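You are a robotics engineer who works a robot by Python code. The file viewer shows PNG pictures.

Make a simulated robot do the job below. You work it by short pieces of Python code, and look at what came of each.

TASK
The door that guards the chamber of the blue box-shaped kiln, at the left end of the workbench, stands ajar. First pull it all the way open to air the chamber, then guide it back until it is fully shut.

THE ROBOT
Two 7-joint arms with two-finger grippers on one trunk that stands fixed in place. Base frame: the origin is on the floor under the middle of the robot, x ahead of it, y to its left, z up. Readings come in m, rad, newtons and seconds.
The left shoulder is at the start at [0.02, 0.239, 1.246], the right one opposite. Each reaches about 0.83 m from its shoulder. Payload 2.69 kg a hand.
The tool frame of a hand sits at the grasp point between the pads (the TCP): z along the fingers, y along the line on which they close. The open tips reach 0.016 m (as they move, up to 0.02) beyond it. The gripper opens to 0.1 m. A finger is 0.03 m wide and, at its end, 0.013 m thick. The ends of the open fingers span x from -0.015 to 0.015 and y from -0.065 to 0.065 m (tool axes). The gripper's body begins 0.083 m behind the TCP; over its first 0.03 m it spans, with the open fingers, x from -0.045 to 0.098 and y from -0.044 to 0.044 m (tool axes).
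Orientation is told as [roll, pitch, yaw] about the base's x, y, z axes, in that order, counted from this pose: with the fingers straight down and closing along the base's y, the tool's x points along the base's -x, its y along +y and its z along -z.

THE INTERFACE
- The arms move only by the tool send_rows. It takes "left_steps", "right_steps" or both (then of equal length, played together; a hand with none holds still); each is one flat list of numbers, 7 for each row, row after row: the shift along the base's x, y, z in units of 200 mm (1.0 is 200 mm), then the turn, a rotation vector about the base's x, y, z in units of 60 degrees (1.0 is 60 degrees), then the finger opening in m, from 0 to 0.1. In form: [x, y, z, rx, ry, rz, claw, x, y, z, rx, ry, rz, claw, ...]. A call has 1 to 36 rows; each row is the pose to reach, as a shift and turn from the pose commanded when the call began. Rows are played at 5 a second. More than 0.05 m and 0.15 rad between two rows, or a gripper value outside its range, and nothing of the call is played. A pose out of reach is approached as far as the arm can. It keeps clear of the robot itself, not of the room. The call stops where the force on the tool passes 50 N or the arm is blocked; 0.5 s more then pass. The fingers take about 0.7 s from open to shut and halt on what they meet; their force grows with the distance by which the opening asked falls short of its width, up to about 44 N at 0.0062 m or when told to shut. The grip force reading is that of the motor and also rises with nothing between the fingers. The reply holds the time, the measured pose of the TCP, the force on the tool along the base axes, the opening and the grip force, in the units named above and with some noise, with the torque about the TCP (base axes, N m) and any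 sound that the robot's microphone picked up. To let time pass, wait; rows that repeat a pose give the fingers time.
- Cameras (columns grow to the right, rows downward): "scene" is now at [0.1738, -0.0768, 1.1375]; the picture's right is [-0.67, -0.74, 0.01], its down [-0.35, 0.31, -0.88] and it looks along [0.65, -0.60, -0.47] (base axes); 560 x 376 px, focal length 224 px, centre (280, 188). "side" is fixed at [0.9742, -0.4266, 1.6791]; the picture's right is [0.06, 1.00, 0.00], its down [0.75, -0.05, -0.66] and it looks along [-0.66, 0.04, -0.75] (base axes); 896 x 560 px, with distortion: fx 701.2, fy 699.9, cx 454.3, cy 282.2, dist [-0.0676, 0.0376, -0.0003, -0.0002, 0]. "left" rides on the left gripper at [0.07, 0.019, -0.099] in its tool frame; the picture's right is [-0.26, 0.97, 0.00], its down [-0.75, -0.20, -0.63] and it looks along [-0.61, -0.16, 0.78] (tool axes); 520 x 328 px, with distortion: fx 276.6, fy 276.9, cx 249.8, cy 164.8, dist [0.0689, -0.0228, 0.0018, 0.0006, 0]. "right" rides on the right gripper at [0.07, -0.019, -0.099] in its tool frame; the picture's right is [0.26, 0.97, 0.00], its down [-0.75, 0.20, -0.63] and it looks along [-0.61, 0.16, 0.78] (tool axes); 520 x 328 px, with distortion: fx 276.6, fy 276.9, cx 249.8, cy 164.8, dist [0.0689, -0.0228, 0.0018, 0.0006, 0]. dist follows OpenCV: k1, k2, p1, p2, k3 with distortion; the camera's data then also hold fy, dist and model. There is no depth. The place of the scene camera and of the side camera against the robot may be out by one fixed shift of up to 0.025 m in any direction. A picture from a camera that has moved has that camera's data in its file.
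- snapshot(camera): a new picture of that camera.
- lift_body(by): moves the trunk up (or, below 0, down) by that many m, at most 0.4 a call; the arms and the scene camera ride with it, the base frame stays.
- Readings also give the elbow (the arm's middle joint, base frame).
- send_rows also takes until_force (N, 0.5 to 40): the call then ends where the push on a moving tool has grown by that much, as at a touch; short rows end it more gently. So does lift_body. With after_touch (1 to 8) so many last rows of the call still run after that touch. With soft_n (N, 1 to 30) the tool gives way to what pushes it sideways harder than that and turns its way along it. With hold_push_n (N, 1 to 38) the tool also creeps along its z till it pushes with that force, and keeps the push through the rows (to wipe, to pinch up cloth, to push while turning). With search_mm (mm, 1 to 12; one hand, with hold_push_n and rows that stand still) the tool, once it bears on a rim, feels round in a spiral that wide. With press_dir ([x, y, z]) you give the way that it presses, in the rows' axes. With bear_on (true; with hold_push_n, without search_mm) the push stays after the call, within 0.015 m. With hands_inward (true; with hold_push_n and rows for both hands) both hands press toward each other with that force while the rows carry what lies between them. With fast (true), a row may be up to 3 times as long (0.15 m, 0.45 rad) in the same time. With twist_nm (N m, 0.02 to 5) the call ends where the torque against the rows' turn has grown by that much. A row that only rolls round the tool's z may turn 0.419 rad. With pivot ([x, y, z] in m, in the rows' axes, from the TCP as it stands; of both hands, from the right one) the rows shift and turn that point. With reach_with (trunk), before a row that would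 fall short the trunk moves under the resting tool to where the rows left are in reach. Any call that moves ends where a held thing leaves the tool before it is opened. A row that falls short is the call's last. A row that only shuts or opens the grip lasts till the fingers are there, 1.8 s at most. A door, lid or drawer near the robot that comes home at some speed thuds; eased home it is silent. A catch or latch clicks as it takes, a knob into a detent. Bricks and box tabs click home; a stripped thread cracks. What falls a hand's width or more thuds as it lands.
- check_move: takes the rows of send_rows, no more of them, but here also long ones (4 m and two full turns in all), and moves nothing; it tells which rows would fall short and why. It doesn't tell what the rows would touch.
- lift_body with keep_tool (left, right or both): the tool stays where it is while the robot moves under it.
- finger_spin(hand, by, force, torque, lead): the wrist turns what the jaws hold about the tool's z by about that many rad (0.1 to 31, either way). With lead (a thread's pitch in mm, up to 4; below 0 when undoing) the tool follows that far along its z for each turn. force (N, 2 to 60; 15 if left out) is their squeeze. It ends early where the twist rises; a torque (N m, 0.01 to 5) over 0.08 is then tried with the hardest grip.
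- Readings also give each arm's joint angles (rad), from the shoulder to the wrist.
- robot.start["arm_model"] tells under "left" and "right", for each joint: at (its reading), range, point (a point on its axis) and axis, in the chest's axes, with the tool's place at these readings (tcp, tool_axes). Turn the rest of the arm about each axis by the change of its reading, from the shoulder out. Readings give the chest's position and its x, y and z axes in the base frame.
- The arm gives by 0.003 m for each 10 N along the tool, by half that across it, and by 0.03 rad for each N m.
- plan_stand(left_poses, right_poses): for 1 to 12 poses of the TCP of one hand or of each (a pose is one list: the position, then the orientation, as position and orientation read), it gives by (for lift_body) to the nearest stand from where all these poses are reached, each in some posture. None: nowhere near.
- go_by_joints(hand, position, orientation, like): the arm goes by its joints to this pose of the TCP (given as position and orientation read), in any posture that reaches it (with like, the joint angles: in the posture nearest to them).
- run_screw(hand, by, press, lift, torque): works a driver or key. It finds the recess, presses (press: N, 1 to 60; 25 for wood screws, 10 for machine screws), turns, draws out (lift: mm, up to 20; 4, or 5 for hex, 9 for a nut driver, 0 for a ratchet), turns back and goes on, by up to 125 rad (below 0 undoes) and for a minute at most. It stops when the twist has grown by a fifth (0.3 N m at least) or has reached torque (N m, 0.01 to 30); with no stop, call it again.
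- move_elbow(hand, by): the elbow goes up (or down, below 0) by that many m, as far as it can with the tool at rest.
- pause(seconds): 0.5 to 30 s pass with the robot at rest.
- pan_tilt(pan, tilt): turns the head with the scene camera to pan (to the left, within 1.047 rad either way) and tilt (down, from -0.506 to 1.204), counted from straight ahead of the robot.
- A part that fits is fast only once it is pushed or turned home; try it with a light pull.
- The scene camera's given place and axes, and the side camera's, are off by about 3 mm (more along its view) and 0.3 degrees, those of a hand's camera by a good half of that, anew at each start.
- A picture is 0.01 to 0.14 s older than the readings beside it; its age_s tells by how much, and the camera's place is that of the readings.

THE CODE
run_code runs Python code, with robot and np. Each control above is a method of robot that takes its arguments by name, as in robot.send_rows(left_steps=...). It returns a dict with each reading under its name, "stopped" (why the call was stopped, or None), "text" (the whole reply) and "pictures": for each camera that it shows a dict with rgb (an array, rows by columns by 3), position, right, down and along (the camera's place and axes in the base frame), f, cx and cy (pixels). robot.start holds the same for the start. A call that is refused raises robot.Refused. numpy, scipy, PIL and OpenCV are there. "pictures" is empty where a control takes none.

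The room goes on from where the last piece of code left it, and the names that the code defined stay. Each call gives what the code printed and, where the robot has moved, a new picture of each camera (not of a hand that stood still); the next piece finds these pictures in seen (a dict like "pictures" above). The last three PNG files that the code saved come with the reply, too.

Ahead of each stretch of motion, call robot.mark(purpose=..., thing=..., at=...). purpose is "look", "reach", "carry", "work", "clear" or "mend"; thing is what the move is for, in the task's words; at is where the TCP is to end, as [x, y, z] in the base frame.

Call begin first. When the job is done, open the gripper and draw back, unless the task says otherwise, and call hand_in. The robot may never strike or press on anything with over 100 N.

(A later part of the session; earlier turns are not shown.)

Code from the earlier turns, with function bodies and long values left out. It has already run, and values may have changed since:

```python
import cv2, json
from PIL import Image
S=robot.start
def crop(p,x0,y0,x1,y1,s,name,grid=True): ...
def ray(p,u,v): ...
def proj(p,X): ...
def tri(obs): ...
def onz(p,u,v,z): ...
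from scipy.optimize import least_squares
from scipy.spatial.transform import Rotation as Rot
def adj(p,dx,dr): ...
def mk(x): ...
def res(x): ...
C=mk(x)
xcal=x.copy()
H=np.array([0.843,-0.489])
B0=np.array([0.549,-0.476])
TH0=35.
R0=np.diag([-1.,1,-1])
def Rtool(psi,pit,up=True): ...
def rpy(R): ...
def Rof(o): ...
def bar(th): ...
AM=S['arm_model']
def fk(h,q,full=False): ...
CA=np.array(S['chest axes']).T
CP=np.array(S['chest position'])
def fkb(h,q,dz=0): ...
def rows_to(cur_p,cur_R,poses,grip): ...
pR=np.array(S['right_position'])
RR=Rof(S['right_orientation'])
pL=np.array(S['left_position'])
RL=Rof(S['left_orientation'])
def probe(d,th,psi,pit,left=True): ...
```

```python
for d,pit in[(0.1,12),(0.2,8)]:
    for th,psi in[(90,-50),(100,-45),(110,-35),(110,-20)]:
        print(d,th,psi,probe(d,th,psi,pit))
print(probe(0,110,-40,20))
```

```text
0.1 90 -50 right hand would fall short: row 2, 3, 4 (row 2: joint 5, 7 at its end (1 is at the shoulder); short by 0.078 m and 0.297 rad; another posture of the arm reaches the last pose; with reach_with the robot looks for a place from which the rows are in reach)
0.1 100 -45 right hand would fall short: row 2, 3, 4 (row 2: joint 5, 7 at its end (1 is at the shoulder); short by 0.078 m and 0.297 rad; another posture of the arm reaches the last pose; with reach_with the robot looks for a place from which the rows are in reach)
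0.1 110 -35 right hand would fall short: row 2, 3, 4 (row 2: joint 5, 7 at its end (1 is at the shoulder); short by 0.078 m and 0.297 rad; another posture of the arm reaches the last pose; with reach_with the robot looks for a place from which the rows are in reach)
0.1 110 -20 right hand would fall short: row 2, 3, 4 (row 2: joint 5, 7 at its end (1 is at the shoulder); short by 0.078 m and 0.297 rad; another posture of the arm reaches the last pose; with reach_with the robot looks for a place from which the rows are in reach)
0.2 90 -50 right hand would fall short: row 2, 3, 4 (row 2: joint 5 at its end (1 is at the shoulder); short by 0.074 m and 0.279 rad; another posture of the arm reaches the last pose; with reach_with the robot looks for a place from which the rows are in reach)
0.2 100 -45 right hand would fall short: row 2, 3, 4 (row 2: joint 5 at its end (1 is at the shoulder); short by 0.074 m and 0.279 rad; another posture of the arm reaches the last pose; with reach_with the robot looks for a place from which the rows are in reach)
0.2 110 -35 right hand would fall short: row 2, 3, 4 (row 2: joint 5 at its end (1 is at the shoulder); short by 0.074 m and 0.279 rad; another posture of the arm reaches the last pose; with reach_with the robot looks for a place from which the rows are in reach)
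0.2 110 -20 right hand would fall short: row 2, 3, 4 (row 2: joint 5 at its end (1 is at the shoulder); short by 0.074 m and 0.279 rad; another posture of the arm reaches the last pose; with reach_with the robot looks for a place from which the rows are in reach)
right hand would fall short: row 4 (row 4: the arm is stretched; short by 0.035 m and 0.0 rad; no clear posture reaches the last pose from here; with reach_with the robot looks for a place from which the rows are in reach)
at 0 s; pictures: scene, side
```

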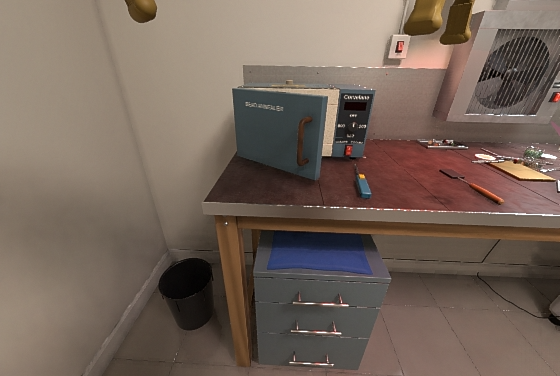

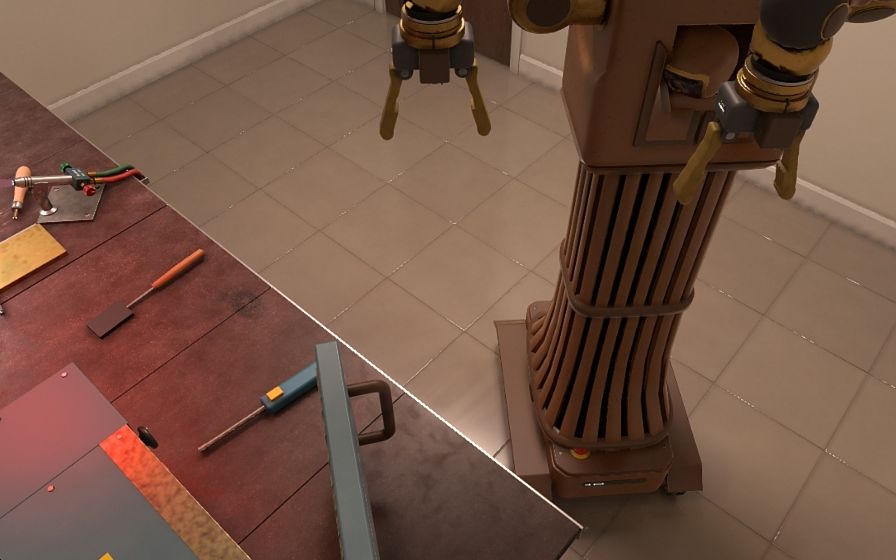

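```python
D=0.18;PIT=12;ZG=1.0
q0=np.array(S['right_joint angles']);rng=np.array(AM['right']['range'])
P_,A_,_=fkb('right',q0);offp=pR-P_;offR=RR@A_.T
def ik(p,R,qn,dz,w=0.02):
    def f(q):
        P,A,_=fkb('right',q,dz)
        return np.r_[(P-p)*10,Rot.from_matrix(A@R.T).as_rotvec()*3,(q-qn)*w]
    s=least_squares(f,np.clip(qn,rng[:,0]+.06,rng[:,1]-.06),bounds=(rng[:,0]+.05,rng[:,1]-.05));return s.x,np.abs(s.fun[:6]).max()
Rg=Rtool(0,PIT,False);pg=np.r_[B0,ZG];ppre=pg-0.07*Rg[:,2]
qn=q0.copy();qn[5]=0.7
qpre,e=ik(ppre,Rg,qn,-D);print(qpre,e,fkb('right',qpre,-D)[2][3])
def psi_open(th): return max(35-th,-47)
q=qpre
for th,psi in[(t,psi_open(t)) for t in(35,50,65,80,90,100,104)]+[(80,-38),(60,-28),(40,-19),(20,-9),(0,0)]:
    q,e=ik(np.r_[bar(th),ZG],Rtool(psi,PIT,False),q,-D);print(th,psi,q.round(2),round(e,4),fkb('right',q,-D)[2][3])
path=[]
for s in np.linspace(0,1,9)[1:]:
    P,A,pts=fkb('right',q0+(qpre-q0)*s,-D);P=P+offp*(1-s);path.append((P,Rot.from_matrix(A).as_matrix()));print(P,A[:,2])
up=np.array([0.0172*D,0,D])
def full(path):
    ps=path+[(np.r_[bar(th),ZG],Rtool(psi,PIT,False)) for th,psi in[(t,psi_open(t)) for t in(35,50,65,80,90,100)]+[(104,-45),(80,-38),(60,-28),(40,-19),(20,-9),(0,0)]]
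    ps=[(p+up,R) for p,R in ps]
    return robot.check_move(right_steps=rows_to(pR,RR,ps,0.03),left_steps=rows_to(pL,RL,[([0.38,0.10,1.2],RL)]*len(ps),0.1))['text']
print(full(path));print(full(path[-1:]))
```

```text
[ 2.9171  0.7017 -0.5189  2.1231 -0.8278  0.754  -0.024 ] 0.000502604250493888 [ 0.0938 -0.4587  1.2906]
35 0 [ 2.66  0.69 -0.31  1.9  -0.76  0.72  0.02] 0.0001 [ 0.1524 -0.4526  1.2673]
50 -15 [ 2.53  0.29 -0.17  2.06 -0.02  0.94 -0.12] 0.0002 [ 0.2174 -0.3349  1.3003]
65 -30 [ 2.42 -0.02  0.01  1.91  0.68  0.94 -0.31] 0.0002 [ 0.2508 -0.2333  1.2884]
80 -45 [ 2.23 -0.11  0.21  1.47  1.23  1.1  -0.76] 0.0002 [ 0.2865 -0.1969  1.2384]
90 -47 [ 2.08 -0.16  0.25  1.15  1.34  1.14 -0.96] 0.0001 [ 0.3066 -0.1811  1.1959]
100 -47 [ 1.87 -0.2   0.28  0.71  1.4   1.14 -1.23] 0.0003 [ 0.3246 -0.1664  1.131 ]
104 -47 [ 1.66 -0.25  0.31  0.26  1.43  1.12 -1.49] 0.0026 [ 0.3274 -0.1506  1.0637]
80 -38 [ 2.24  0.05  0.34  1.58  0.98  1.15 -0.76] 0.0004 [ 0.2868 -0.2464  1.2428]
60 -28 [ 2.42  0.34  0.2   1.98  0.52  1.12 -0.58] 0.0001 [ 0.2387 -0.3423  1.2768]
40 -19 [ 2.6   0.67 -0.05  2.04  0.02  0.91 -0.55] 0.0002 [ 0.1714 -0.4397  1.2669]
20 -9 [ 2.75  1.06 -0.13  1.75 -0.49  0.45 -0.53] 0.0003 [ 0.1013 -0.5227  1.1968]
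0 0 [ 2.3   0.8  -0.33  1.12 -1.42  0.73  0.88] 0.0006 [ 0.1964 -0.4776  1.1899]
[ 0.3033 -0.4409  1.001 ] [ 0.0772 -0.1125 -0.9907]
[ 0.3269 -0.4725  0.9878] [ 0.1884 -0.2021 -0.9611]
[ 0.3556 -0.4952  0.9782] [ 0.3278 -0.2561 -0.9094]
[ 0.3872 -0.508   0.9732] [ 0.4845 -0.2698 -0.8322]
[ 0.4188 -0.5109  0.9738] [ 0.6439 -0.2434 -0.7254]
[ 0.447  -0.5049  0.9807] [ 0.7898 -0.1821 -0.5857]
[ 0.4686 -0.4923  0.9945] [ 0.906  -0.0964 -0.4122]
[ 0.4805 -0.476   1.0145] [ 0.9782 -0.0002 -0.2079]
every row is in reach
right hand would fall short: row 3, 4, 5, 6, 7, 8, 9, 10, 11 (row 3: joint 5 at its end (1 is at the shoulder); short by 0.019 m and 0.07 rad; another posture of the arm reaches the last pose; with reach_with the robot looks for a place from which the rows are in reach)
at 0 s; pictures: scene, side
```

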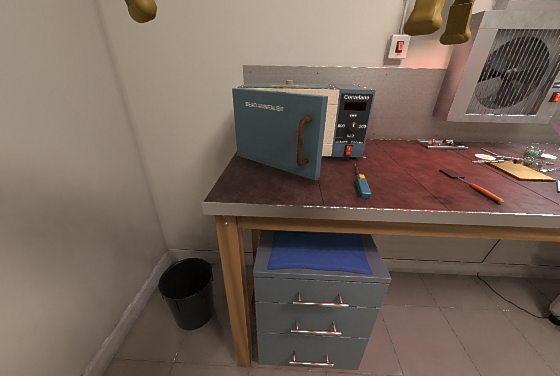

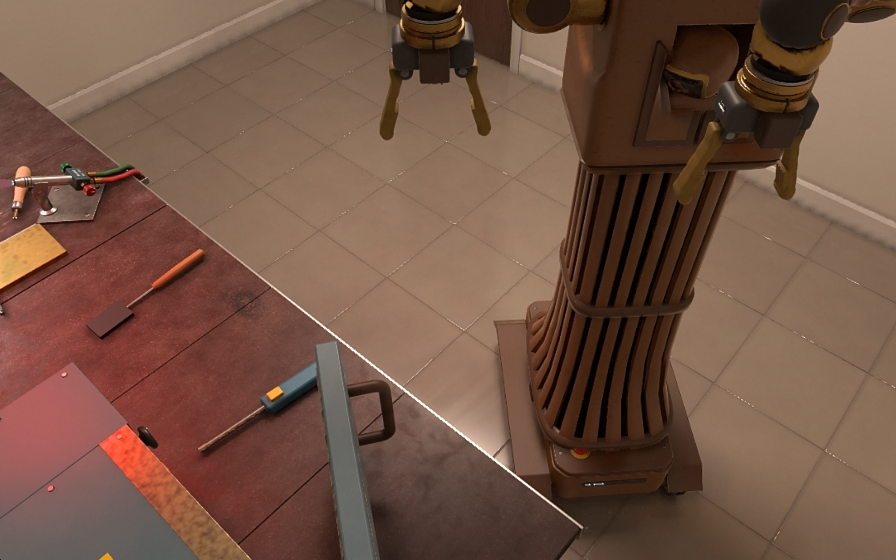

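```python
def show(r,h='right'):
    print('t',r['time'],'stopped',r['stopped'],{k:r[k] for k in r if k.startswith(h+'_')})
    ex=[k for k in r if k not in S and k!='pictures']
    if ex: print({k:r[k] for k in ex})
robot.mark(purpose='reach',thing='handle of the kiln door',at=[float(v) for v in ppre])
r=robot.lift_body(by=-D);show(r)
pR1=np.array(r['right_position']);RR1=Rof(r['right_orientation']);pL1=np.array(r['left_position']);RL1=Rof(r['left_orientation'])
q1=np.array(r['right_joint angles']);print(r['chest position'],r['chest axes'],fkb('right',q1,-D)[0],pL1)
off1=pR1-fkb('right',q1,-D)[0]
N=16;tt=np.linspace(0,1,N+1)[1:];ss=0.35*tt+0.65*(3*tt**2-2*tt**3)
path=[]
for s in ss:
    P,A,_=fkb('right',q1+(qpre-q1)*s,-D);path.append((P+off1*(1-s),Rot.from_matrix(A).as_matrix()))
lpath=[(pL1+np.array([-0.04,0.19,0])*s,RL1) for s in ss]
sweep=[(np.r_[bar(th),ZG],Rtool(psi,PIT,False)) for th,psi in[(t,psi_open(t)) for t in(35,50,65,80,90,100)]+[(104,-45),(80,-38),(60,-28),(40,-19),(20,-9),(0,0)]]
chk=robot.check_move(right_steps=rows_to(pR1,RR1,path+sweep,0.03),left_steps=rows_to(pL1,RL1,lpath+lpath[-1:]*len(sweep),0.1))['text'];print(chk)
if chk.startswith('every'):
    r=robot.send_rows(right_steps=rows_to(pR1,RR1,path,0.1-0.068*ss),left_steps=rows_to(pL1,RL1,lpath,0.1));show(r)
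```

```text
t 3.5 stopped None {'right_position': [0.2887, -0.4016, 1.0188], 'right_orientation': [0.006, 0.018, 0.001], 'right_force': [0.5, 0.1, -1.2], 'right_moment': [0.02, 0.0, 0.02], 'right_grip_width': 0.0999, 'right_gripper_force': 0.2, 'right_joint angles': [2.995, -0.113, -0.686, 2.176, 0.229, -0.939, -0.812], 'right_elbow': [0.0893, -0.2191, 1.3826]}
[0.0184, -0.0009, 1.0657] [[0.9999, 0.0002, -0.0172], [-0.0002, 1.0, 0.0001], [0.0172, -0.0001, 0.9999]] [ 0.2676 -0.4014  1.0225] [ 0.4233 -0.0795  1.0194]
every row is in reach
t 8.5 stopped None {'right_position': [0.4796, -0.476, 1.0119], 'right_orientation': [0.0, -1.344, 0.0], 'right_force': [0.4, 0.4, 0.9], 'right_moment': [-0.04, 0.03, 0.02], 'right_grip_width': 0.0325, 'right_gripper_force': 0.1, 'right_joint angles': [3.002, 0.688, -0.599, 2.19, -0.862, 0.764, -0.021], 'right_elbow': [0.0796, -0.4585, 1.2989]}
{"left joints allow a turn about the tool's z of": [4.363, -2.967], "right joints allow a turn about the tool's z of": [2.967, -5.934]}
at 8 s; pictures: scene, right, left, side
```

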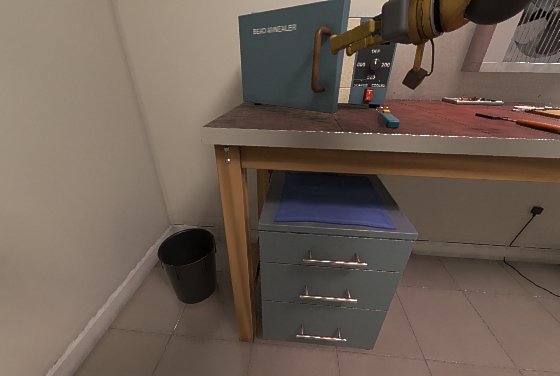

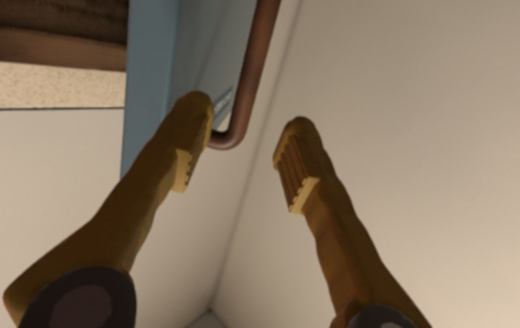

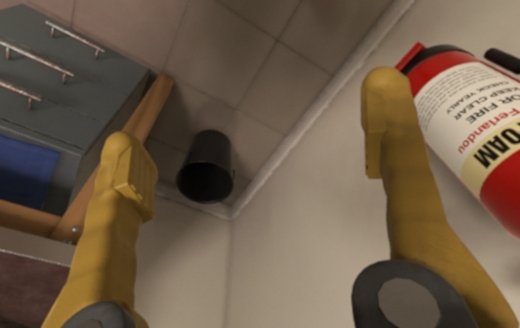

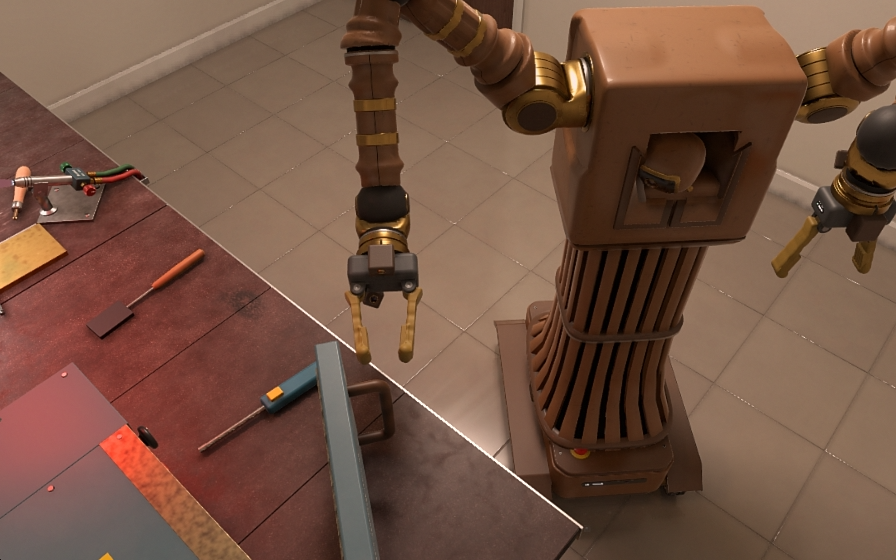

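```python
def cal(p,k):
    i=['sc','sd','rt','lf'].index(k);x=xcal
    return adj(p,x[3+6*i:6+6*i]+x[:3],x[6+6*i:9+6*i]) if k in('sc','sd') else p
P1=dict(seen)
def rotH(p,th,Hh=None):
    Hh=H if Hh is None else Hh
    a=-np.radians(th-TH0);c,s=np.cos(a),np.sin(a)
    return np.r_[Hh+np.array([[c,-s],[s,c]])@(np.array(p[:2])-Hh),p[2]]
def model(th):
    o0=[0.5267,-0.5198];o1=[0.839,-0.4655];i0=[0.5302,-0.5428];i1=[0.8428,-0.489]
    L=[[list(B0)+[0.936],list(B0)+[1.041]]]
    for z in(0.880,1.0966): L+=[[o0+[z],o1+[z]],[o0+[z],i0+[z]]]
    L+=[[i0+[1.0966],i1+[1.0966]]]
    for c in(o0,o1,i0): L+=[[c+[0.88],c+[1.0966]]]
    return [[rotH(a,th),rotH(b,th)] for a,b in L]
def over(p,box,s,name,L,pts=()):
    x0,y0,x1,y1=box;crop(p,x0,y0,x1,y1,s,name);a=np.array(Image.open(name)).copy()
    for A,B in L:
        uv=(proj(p,np.linspace(A,B,20))-[x0,y0]+0.5)*s
        cv2.polylines(a,[uv.astype(np.int32)],False,(0,255,0),1)
    for P in pts:
        uv=(proj(p,P)[0]-[x0,y0]+0.5)*s;cv2.circle(a,tuple(int(v) for v in uv),4,(255,0,255),1)
    Image.fromarray(a).save(name)
pc=np.array(r['right_position']);Rc=Rof(r['right_orientation'])
tp=[pc,pc+Rc@[0,.016,0],pc+Rc@[0,-.016,0],pc+Rc@[0,.029,0.018],pc+Rc@[0,-.029,0.018]]
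over(P1['right'],(90,0,370,240),4,'a.png',model(35),tp)
over(cal(P1['side'],'sd'),(290,240,450,460),5,'b.png',model(35),tp)
over(cal(P1['scene'],'sc'),(220,0,450,140),5,'c.png',model(35),tp)
```

```text
at 8 s; pictures: a.png, b.png, c.png
```

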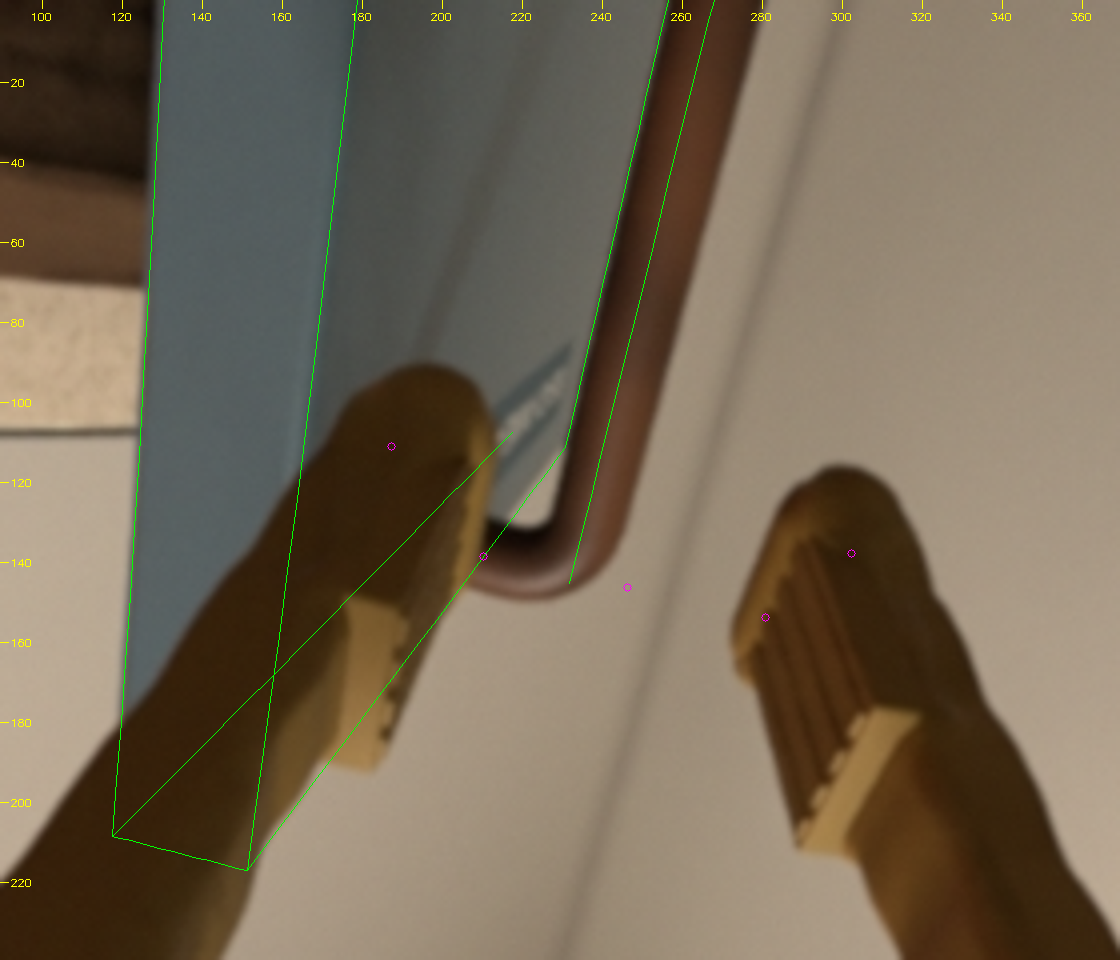

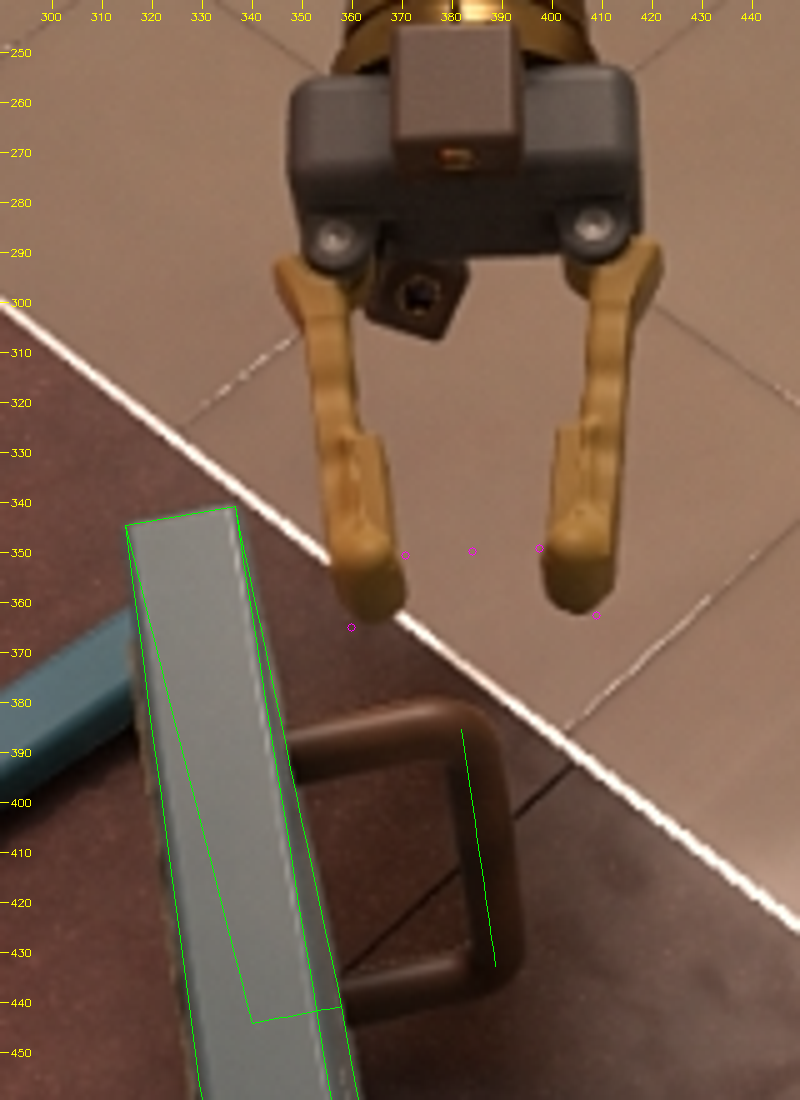

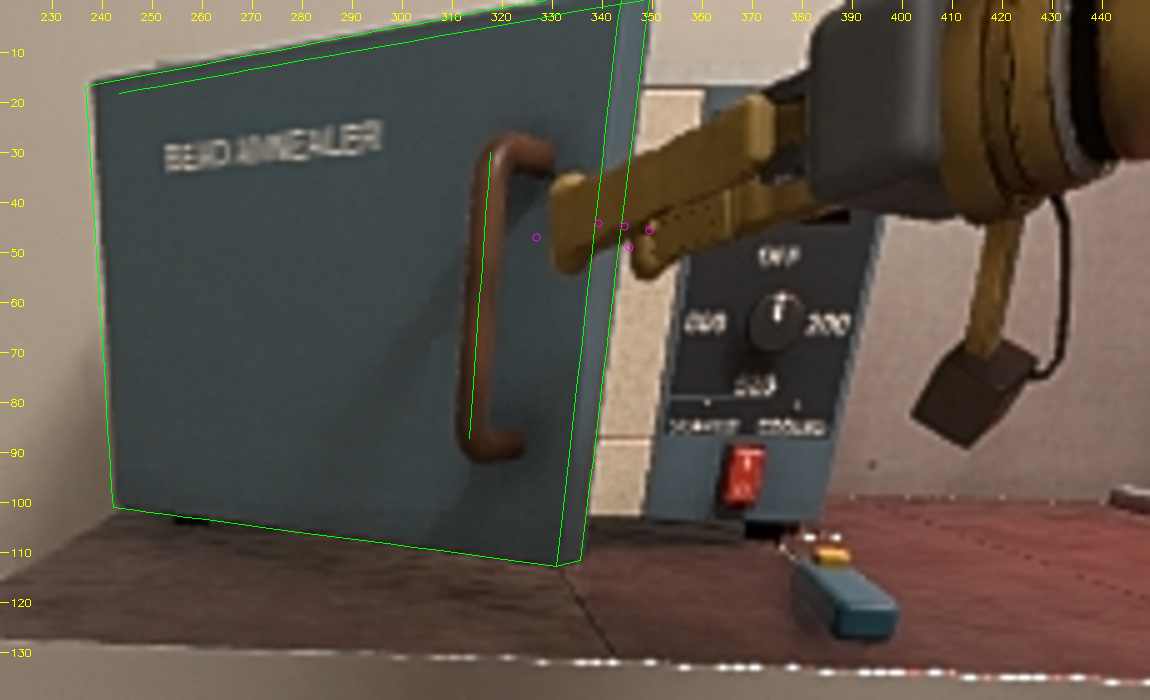

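```python
pg=np.array([0.548,-0.476,0.999])
robot.mark(purpose='reach',thing='handle of the kiln door',at=[float(v) for v in pg])
ss=[0.15,0.37,0.6,0.8,0.93,1,1,1,1]
g=[0.028]*6+[0.009]*3
r=robot.send_rows(right_steps=rows_to(pc,Rc,[(pc+(pg-pc)*s,Rc) for s in ss],g));show(r)
```

```text
t 11.9 stopped None {'right_position': [0.5495, -0.4751, 1.0068], 'right_orientation': [0.003, -1.376, -0.002], 'right_force': [5.6, 0.2, 8.5], 'right_mean force': [1.76, -0.32, 1.86], 'right_moment': [0.0, -0.1, 0.0], 'right_grip_width': 0.0114, 'right_gripper_force': 16.8, 'right_joint angles': [2.717, 0.62, -0.41, 1.979, -0.789, 0.815, 0.094], 'right_elbow': [0.1485, -0.4377, 1.2886]}
{'left_mean force': [-0.19, -0.07, -0.09], 'right_mean force': [1.76, -0.32, 1.86], "right joints allow a turn about the tool's z of": [4.712, -5.585]}
at 12 s; pictures: scene, right, side
```

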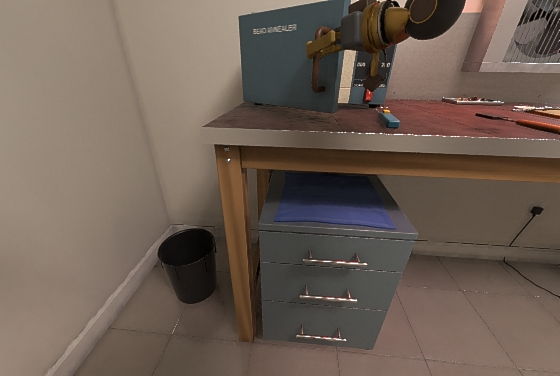

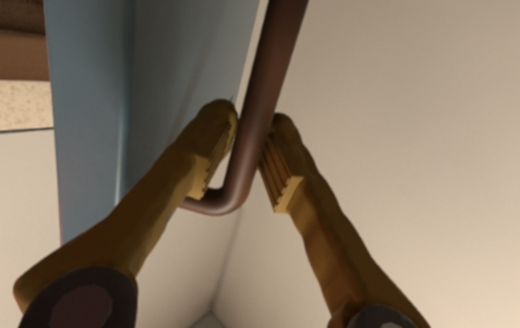

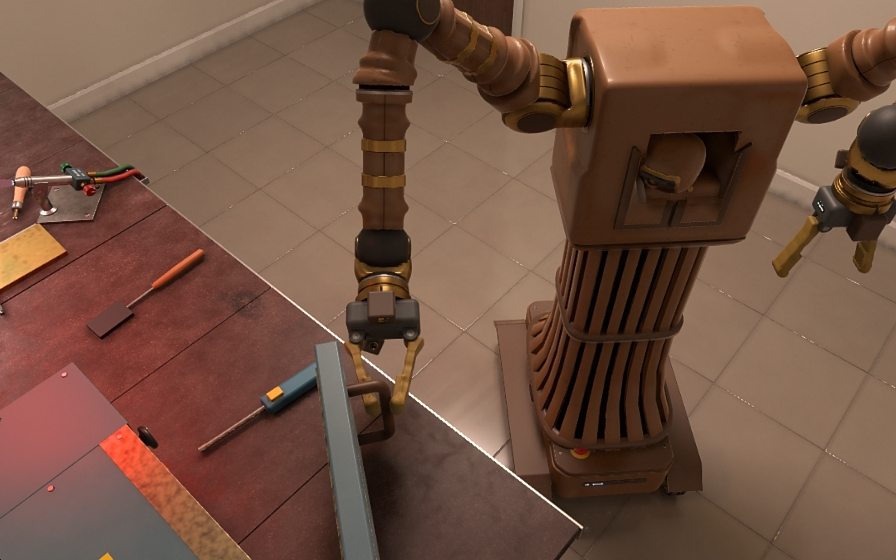

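```python
s_=robot.snapshot(camera='right');print(s_['text'])
pc=np.array(r['right_position']);Rc=Rof(r['right_orientation'])
tp=[pc]
over(seen['right'],(90,0,370,240),4,'a.png',model(35),tp)
over(cal(seen['side'],'sd'),(290,280,450,460),6,'b.png',[],tp)
over(cal(seen['scene'],'sc'),(280,0,420,140),7,'c.png',[],tp)
```

```text
taken
at 12 s; pictures: a.png, b.png, c.png
```

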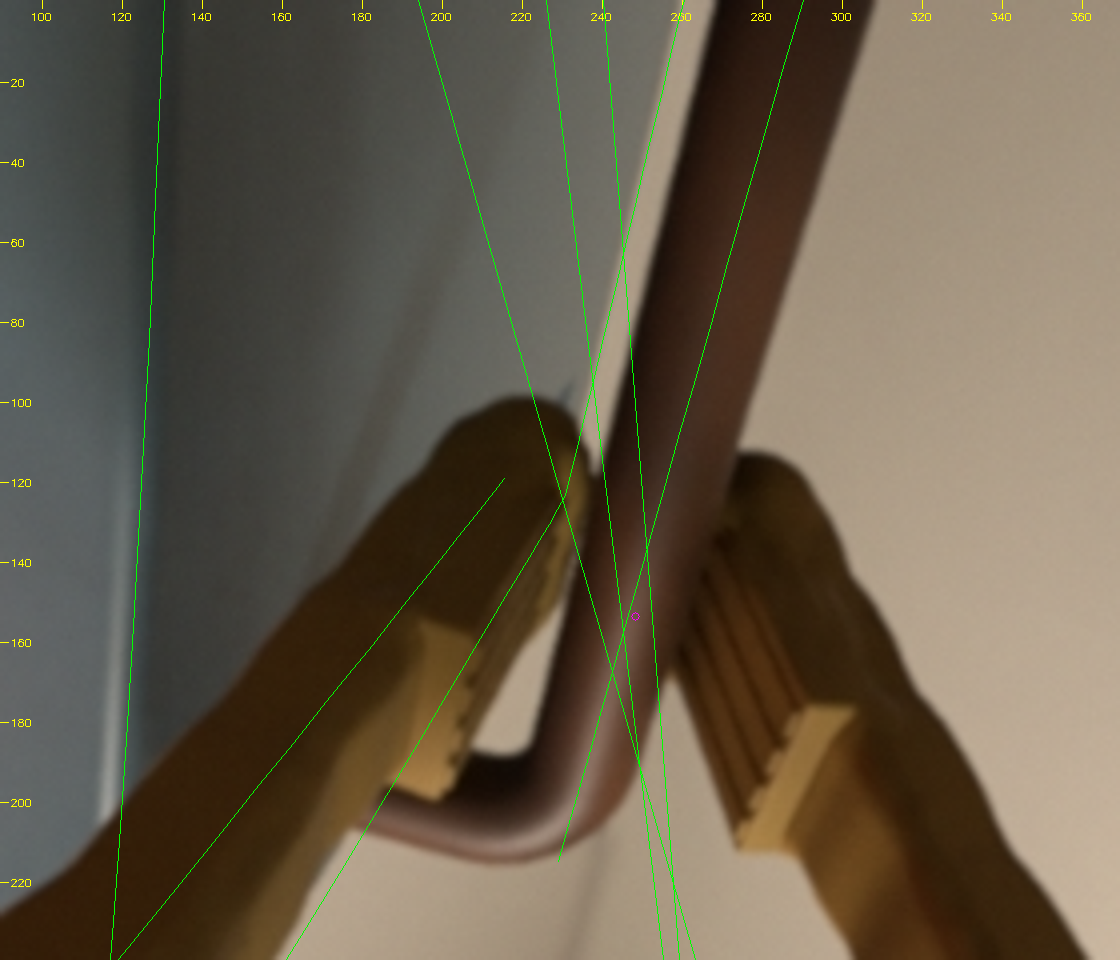

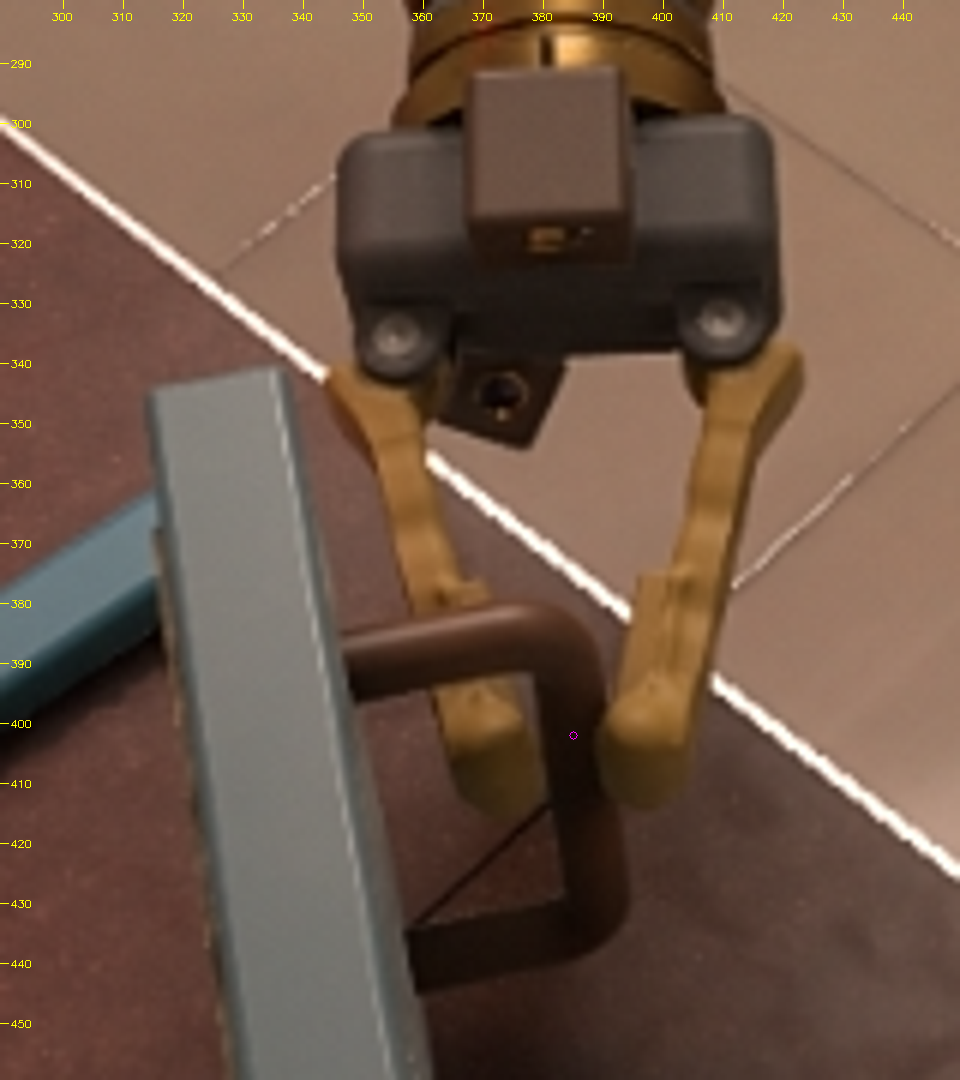

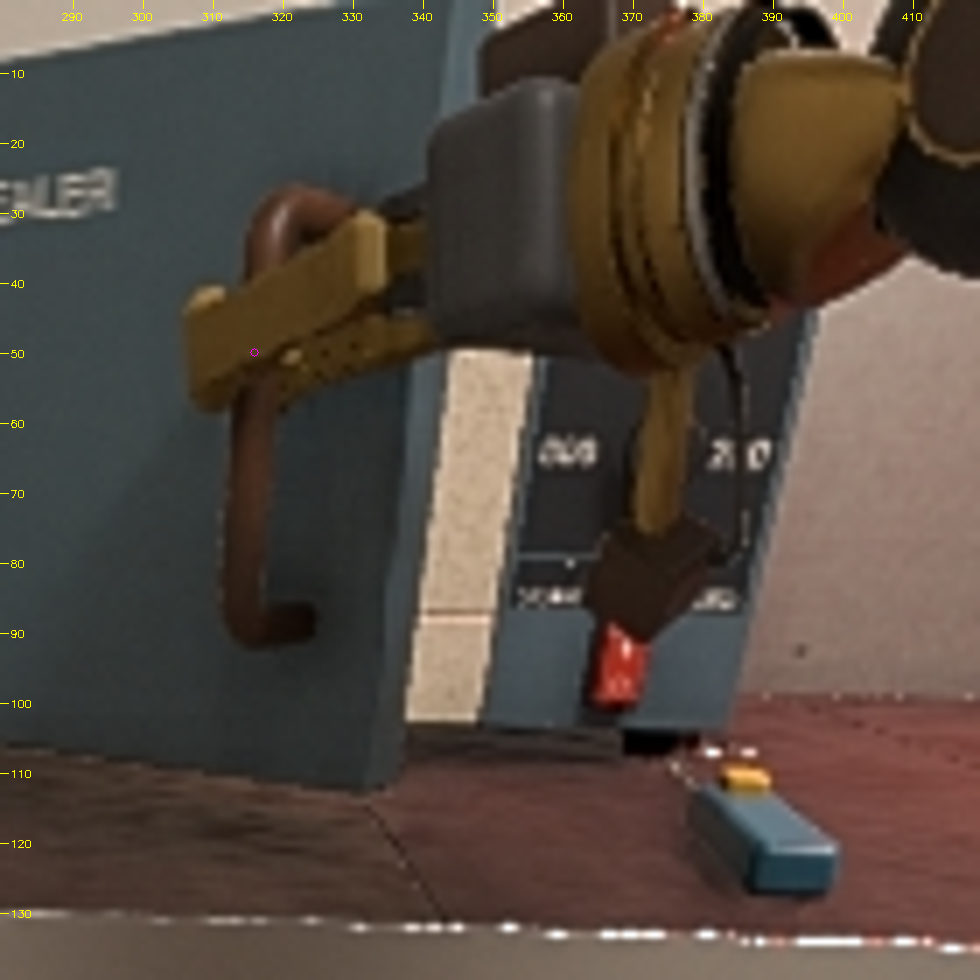

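```python
cmd_p=np.array([0.549,-0.476,1.0016]);cmd_R=Rtool(0,PIT,False)
def ease(N,k=0.6):
    t=np.linspace(0,1,N+1)[1:];return (1-k)*t+k*(3*t**2-2*t**3)
ZG=1.005;G=0.009
ths=35+30*ease(14)
ps=[(np.r_[bar(t),cmd_p[2]+(ZG-cmd_p[2])*min(1,(i+1)/3)],Rtool(35-t,PIT,False)) for i,t in enumerate(ths)]
robot.mark(purpose='work',thing='kiln door, pull it open',at=[float(v) for v in ps[-1][0]])
r=robot.send_rows(right_steps=rows_to(cmd_p,cmd_R,ps,G));show(r);print(ps[-1][0]);print(r['text'][-300:])
cmd_p,cmd_R=ps[-1]
p=robot.snapshot(camera='side')['pictures']['side']
over(cal(p,'sd'),(380,280,640,560),4,'b.png',model(65),[r['right_position']])
```

```text
t 15.2 stopped None {'right_position': [0.595, -0.3329, 1.0068], 'right_orientation': [0.018, -1.371, -0.544], 'right_force': [6.5, -4.7, 0.9], 'right_moment': [-0.03, -0.08, -0.04], 'right_grip_width': 0.0101, 'right_gripper_force': 7.4, 'right_joint angles': [2.492, -0.106, -0.051, 2.012, 0.654, 0.923, -0.182], 'right_elbow': [0.2353, -0.2077, 1.3023]}
{"right joints allow a turn about the tool's z of": [5.061, -0.524]}
[ 0.5949 -0.3307  1.005 ]
_elbow: [0.2353, -0.2077, 1.3023]
right joints allow a turn about the tool's z of: [5.061, -0.524]
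trunk travel left (down, up): [-0.293, 0.397]
chest position: [0.0195, -0.0002, 1.0641]
chest axes: [[0.9998, 0.0, -0.018], [0.0, 1.0, 0.0004], [0.018, -0.0004, 0.9998]]
head pan, tilt: [-0.702, 0.475]
at 15 s; pictures: scene, right, side, b.png
```

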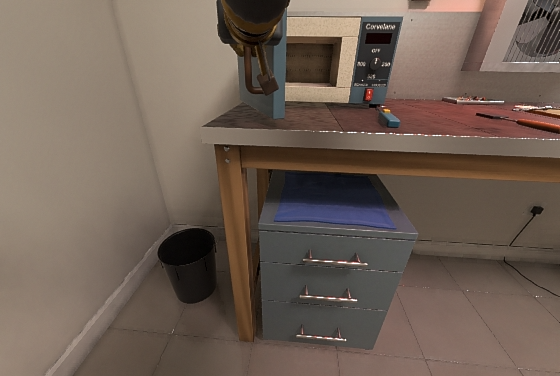

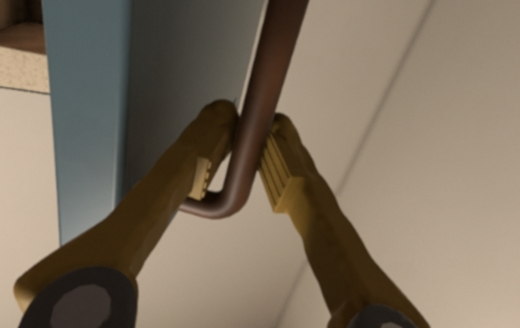

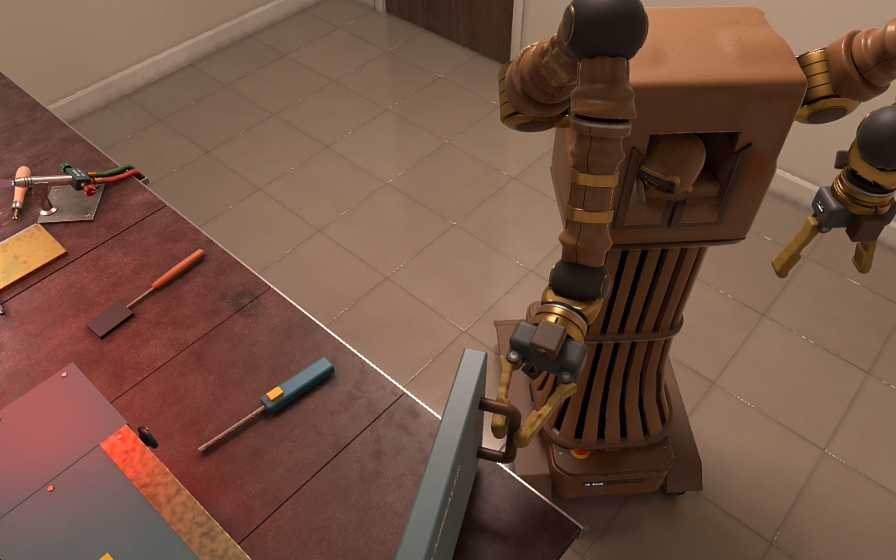

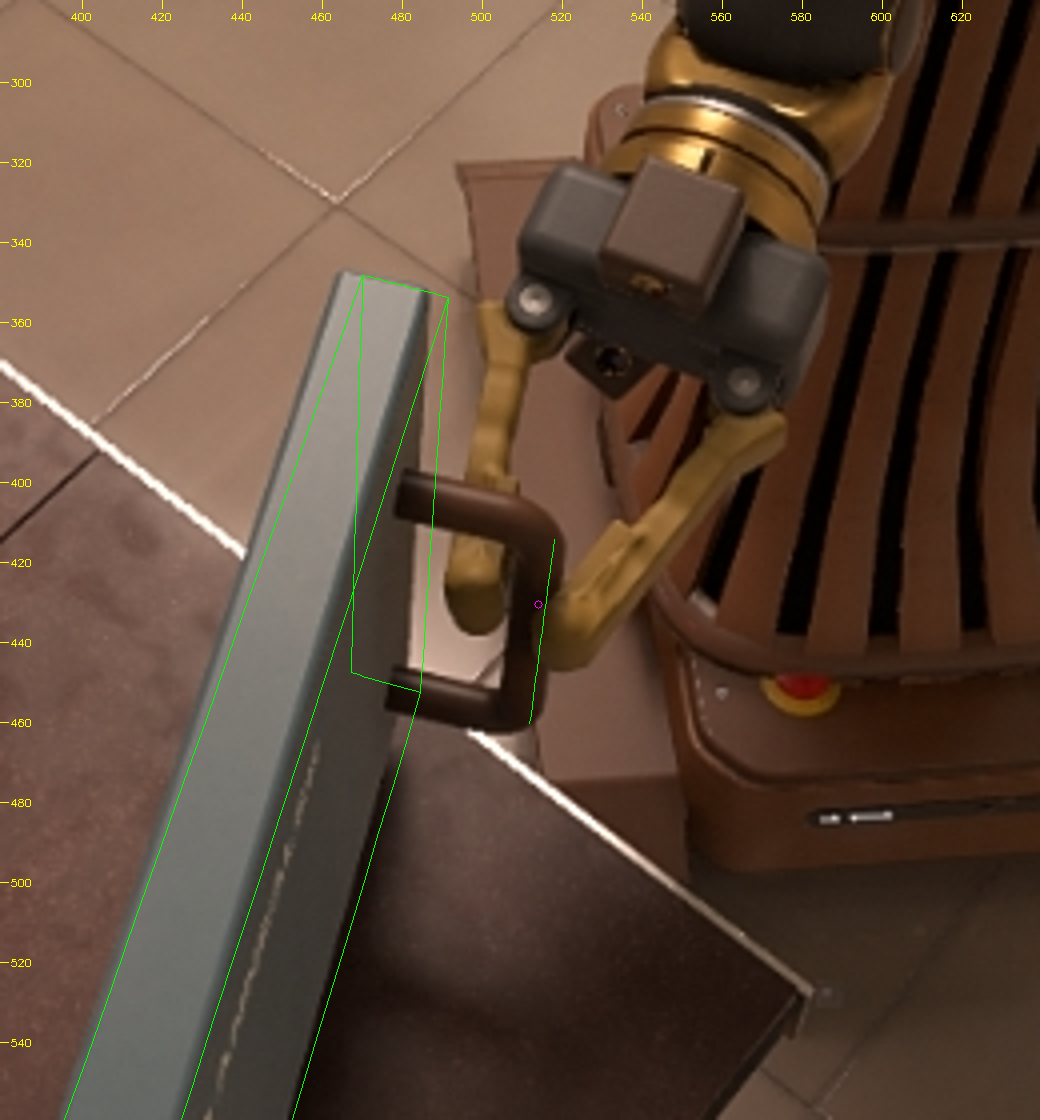

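```python
DR=-0.0015
def tcp(th,dr=None):
    dr=DR if dr is None else dr
    b=bar(th);e=(b-H)/np.linalg.norm(b-H);return np.r_[b+e*dr,ZG]
def ang(p):
    v=np.array(p[:2])-H;v0=B0-H
    return TH0+np.degrees((np.arctan2(v0[1],v0[0])-np.arctan2(v[1],v[0])+np.pi)%(2*np.pi)-np.pi)
def rep(r):
    p=np.array(r['right_position']);v=p[:2]-H;e=v/np.linalg.norm(v);t=np.array([e[1],-e[0]]);F=np.array(r['right_force'])
    z=Rof(r['right_orientation'])[:,2]
    print('theta %.2f rad %.4f psi %.1f Frad %.1f Ftan(open+) %.1f Fz %.1f'%(ang(p),np.linalg.norm(v),np.degrees(np.arctan2(z[1],z[0])),F[:2]@e,F[:2]@t,F[2]))
def psi_o(t): return np.interp(t,[65,78,84,90,99,104],[-30,-43,-47,-48,-47,-45])
robot.mark(purpose='work',thing='kiln door, pull it all the way open',at=[float(v) for v in tcp(100)])
ths=np.linspace(65,84,21)[1:]
ps=[(tcp(t,DR*min(1,(i+1)/5)),Rtool(psi_o(t),PIT,False)) for i,t in enumerate(ths)]
ps2=[(tcp(t),Rtool(psi_o(t),PIT,False)) for t in np.linspace(84,103.5,37)[1:]]
chk=robot.check_move(right_steps=rows_to(cmd_p,cmd_R,ps[1::2]+ps2[1::2],G))['text'];print(chk)
if chk.startswith('every'):
    r=robot.send_rows(right_steps=rows_to(cmd_p,cmd_R,ps,G),until_force=6);show(r);rep(r)
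    if not r['stopped']:
        cmd_p,cmd_R=ps[-1]
        r=robot.send_rows(right_steps=rows_to(cmd_p,cmd_R,ps2,G),until_force=6);show(r);rep(r)
        if not r['stopped']: cmd_p,cmd_R=ps2[-1]
    p=robot.snapshot(camera='side')['pictures']['side']
    over(cal(p,'sd'),(520,360,800,560),4,'b.png',model(ang(r['right_position'])),[r['right_position']])
```

```text
every row is in reach
t 17.9 stopped stopped in row 10 (right hand): the held thing left the tool; the commanded pose is now the measured one {'right_position': [0.622, -0.2969, 1.0054], 'right_orientation': [0.011, -1.365, -0.687], 'right_force': [2.7, -2.8, 0.3], 'right_moment': [-0.02, -0.04, 0.02], 'right_grip_width': 0.0076, 'right_gripper_force': 11.6, 'right_joint angles': [2.412, -0.195, 0.038, 1.798, 1.065, 0.929, -0.445], 'right_elbow': [0.2529, -0.1723, 1.284]}
{"right joints allow a turn about the tool's z of": [5.236, -0.349], 'stopped in row 10 (right hand)': 'the held thing left the tool; the commanded pose is now the measured one'}
theta 73.47 rad 0.2928 psi -38.7 Frad -3.9 Ftan(open+) -0.3 Fz 0.3
at 18 s; pictures: scene, right, side, b.png
```

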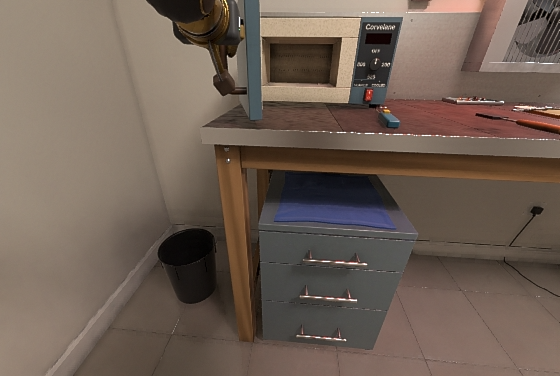

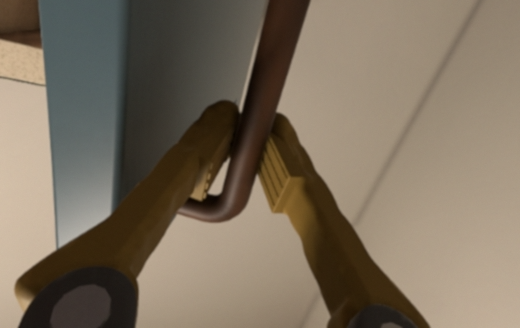

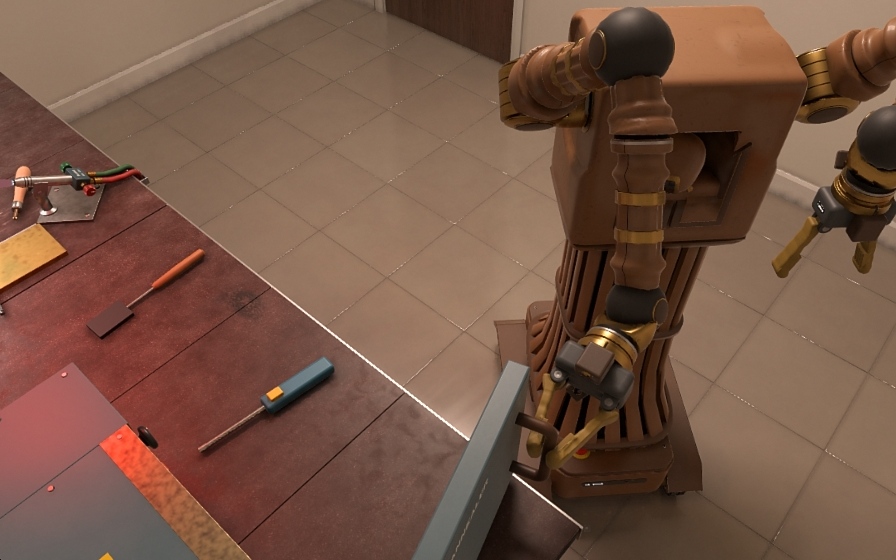

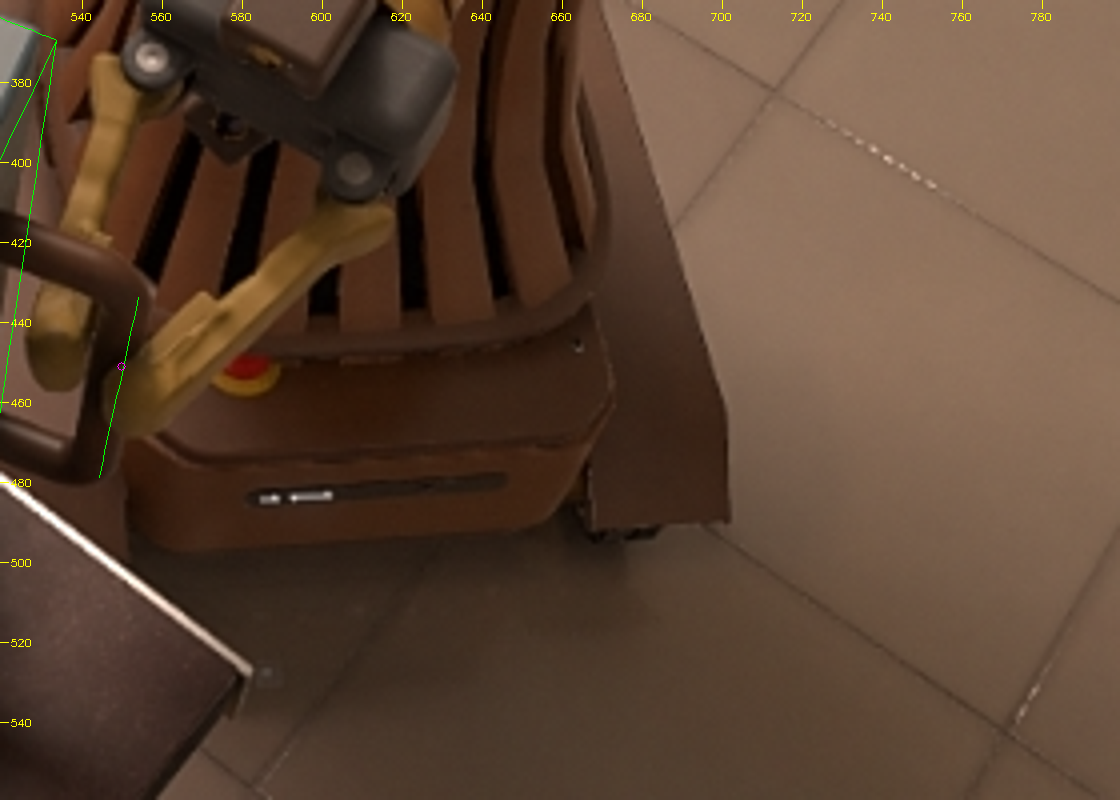

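```python
G=0.004;DR=-0.0005
cmd_p=np.array(r['right_position']);cmd_R=Rof(r['right_orientation'])
robot.mark(purpose='work',thing='kiln door, pull it all the way open',at=[float(v) for v in tcp(100)])
ps=[(tcp(t),Rtool(psi_o(t),PIT,False)) for t in np.linspace(73.5,84,12)[1:]]
ps2=[(tcp(t),Rtool(psi_o(t),PIT,False)) for t in np.linspace(84,103.5,37)[1:]]
r=robot.send_rows(right_steps=rows_to(cmd_p,cmd_R,ps,G),until_force=9);show(r);rep(r)
if not r['stopped']:
    cmd_p,cmd_R=ps[-1]
    r=robot.send_rows(right_steps=rows_to(cmd_p,cmd_R,ps2,G),until_force=7);show(r);rep(r)
    if not r['stopped']: cmd_p,cmd_R=ps2[-1]
p=robot.snapshot(camera='side')['pictures']['side']
over(cal(p,'sd'),(500,360,780,560),4,'b.png',model(ang(r['right_position'])),[r['right_position']])
```

```text
t 20.6 stopped None {'right_position': [0.6597, -0.2608, 1.0042], 'right_orientation': [-0.017, -1.367, -0.806], 'right_force': [3.9, -3.7, 1.2], 'right_moment': [-0.03, -0.05, -0.06], 'right_grip_width': 0.0072, 'right_gripper_force': 32.3, 'right_joint angles': [2.271, -0.211, 0.143, 1.466, 1.365, 1.068, -0.766], 'right_elbow': [0.2808, -0.1679, 1.2455]}
{"right joints allow a turn about the tool's z of": [5.061, -1.571]}
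theta 83.70 rad 0.2927 psi -47.2 Frad -5.3 Ftan(open+) 0.7 Fz 1.2
t 28.3 stopped stopped in row 36 (right hand): the force on the tool changed by as much as was asked; the commanded pose now lies on the row's line, as far along as the tool got {'right_position': [0.7386, -0.2164, 1.0053], 'right_orientation': [-0.028, -1.365, -0.78], 'right_force': [-2.2, -4.4, 1.7], 'right_moment': [0.02, 0.03, -0.02], 'right_grip_width': 0.0048, 'right_gripper_force': 31.5, 'right_joint angles': [1.988, -0.236, 0.185, 0.878, 1.468, 1.094, -1.133], 'right_elbow': [0.318, -0.1606, 1.1647]}
{"right joints allow a turn about the tool's z of": [4.189, -1.745], 'stopped in row 36 (right hand)': "the force on the tool changed by as much as was asked; the commanded pose now lies on the row's line, as far along as the tool got"}
theta 101.51 rad 0.2919 psi -46.3 Frad -3.3 Ftan(open+) -3.6 Fz 1.7
at 28 s; pictures: scene, right, side, b.png
```

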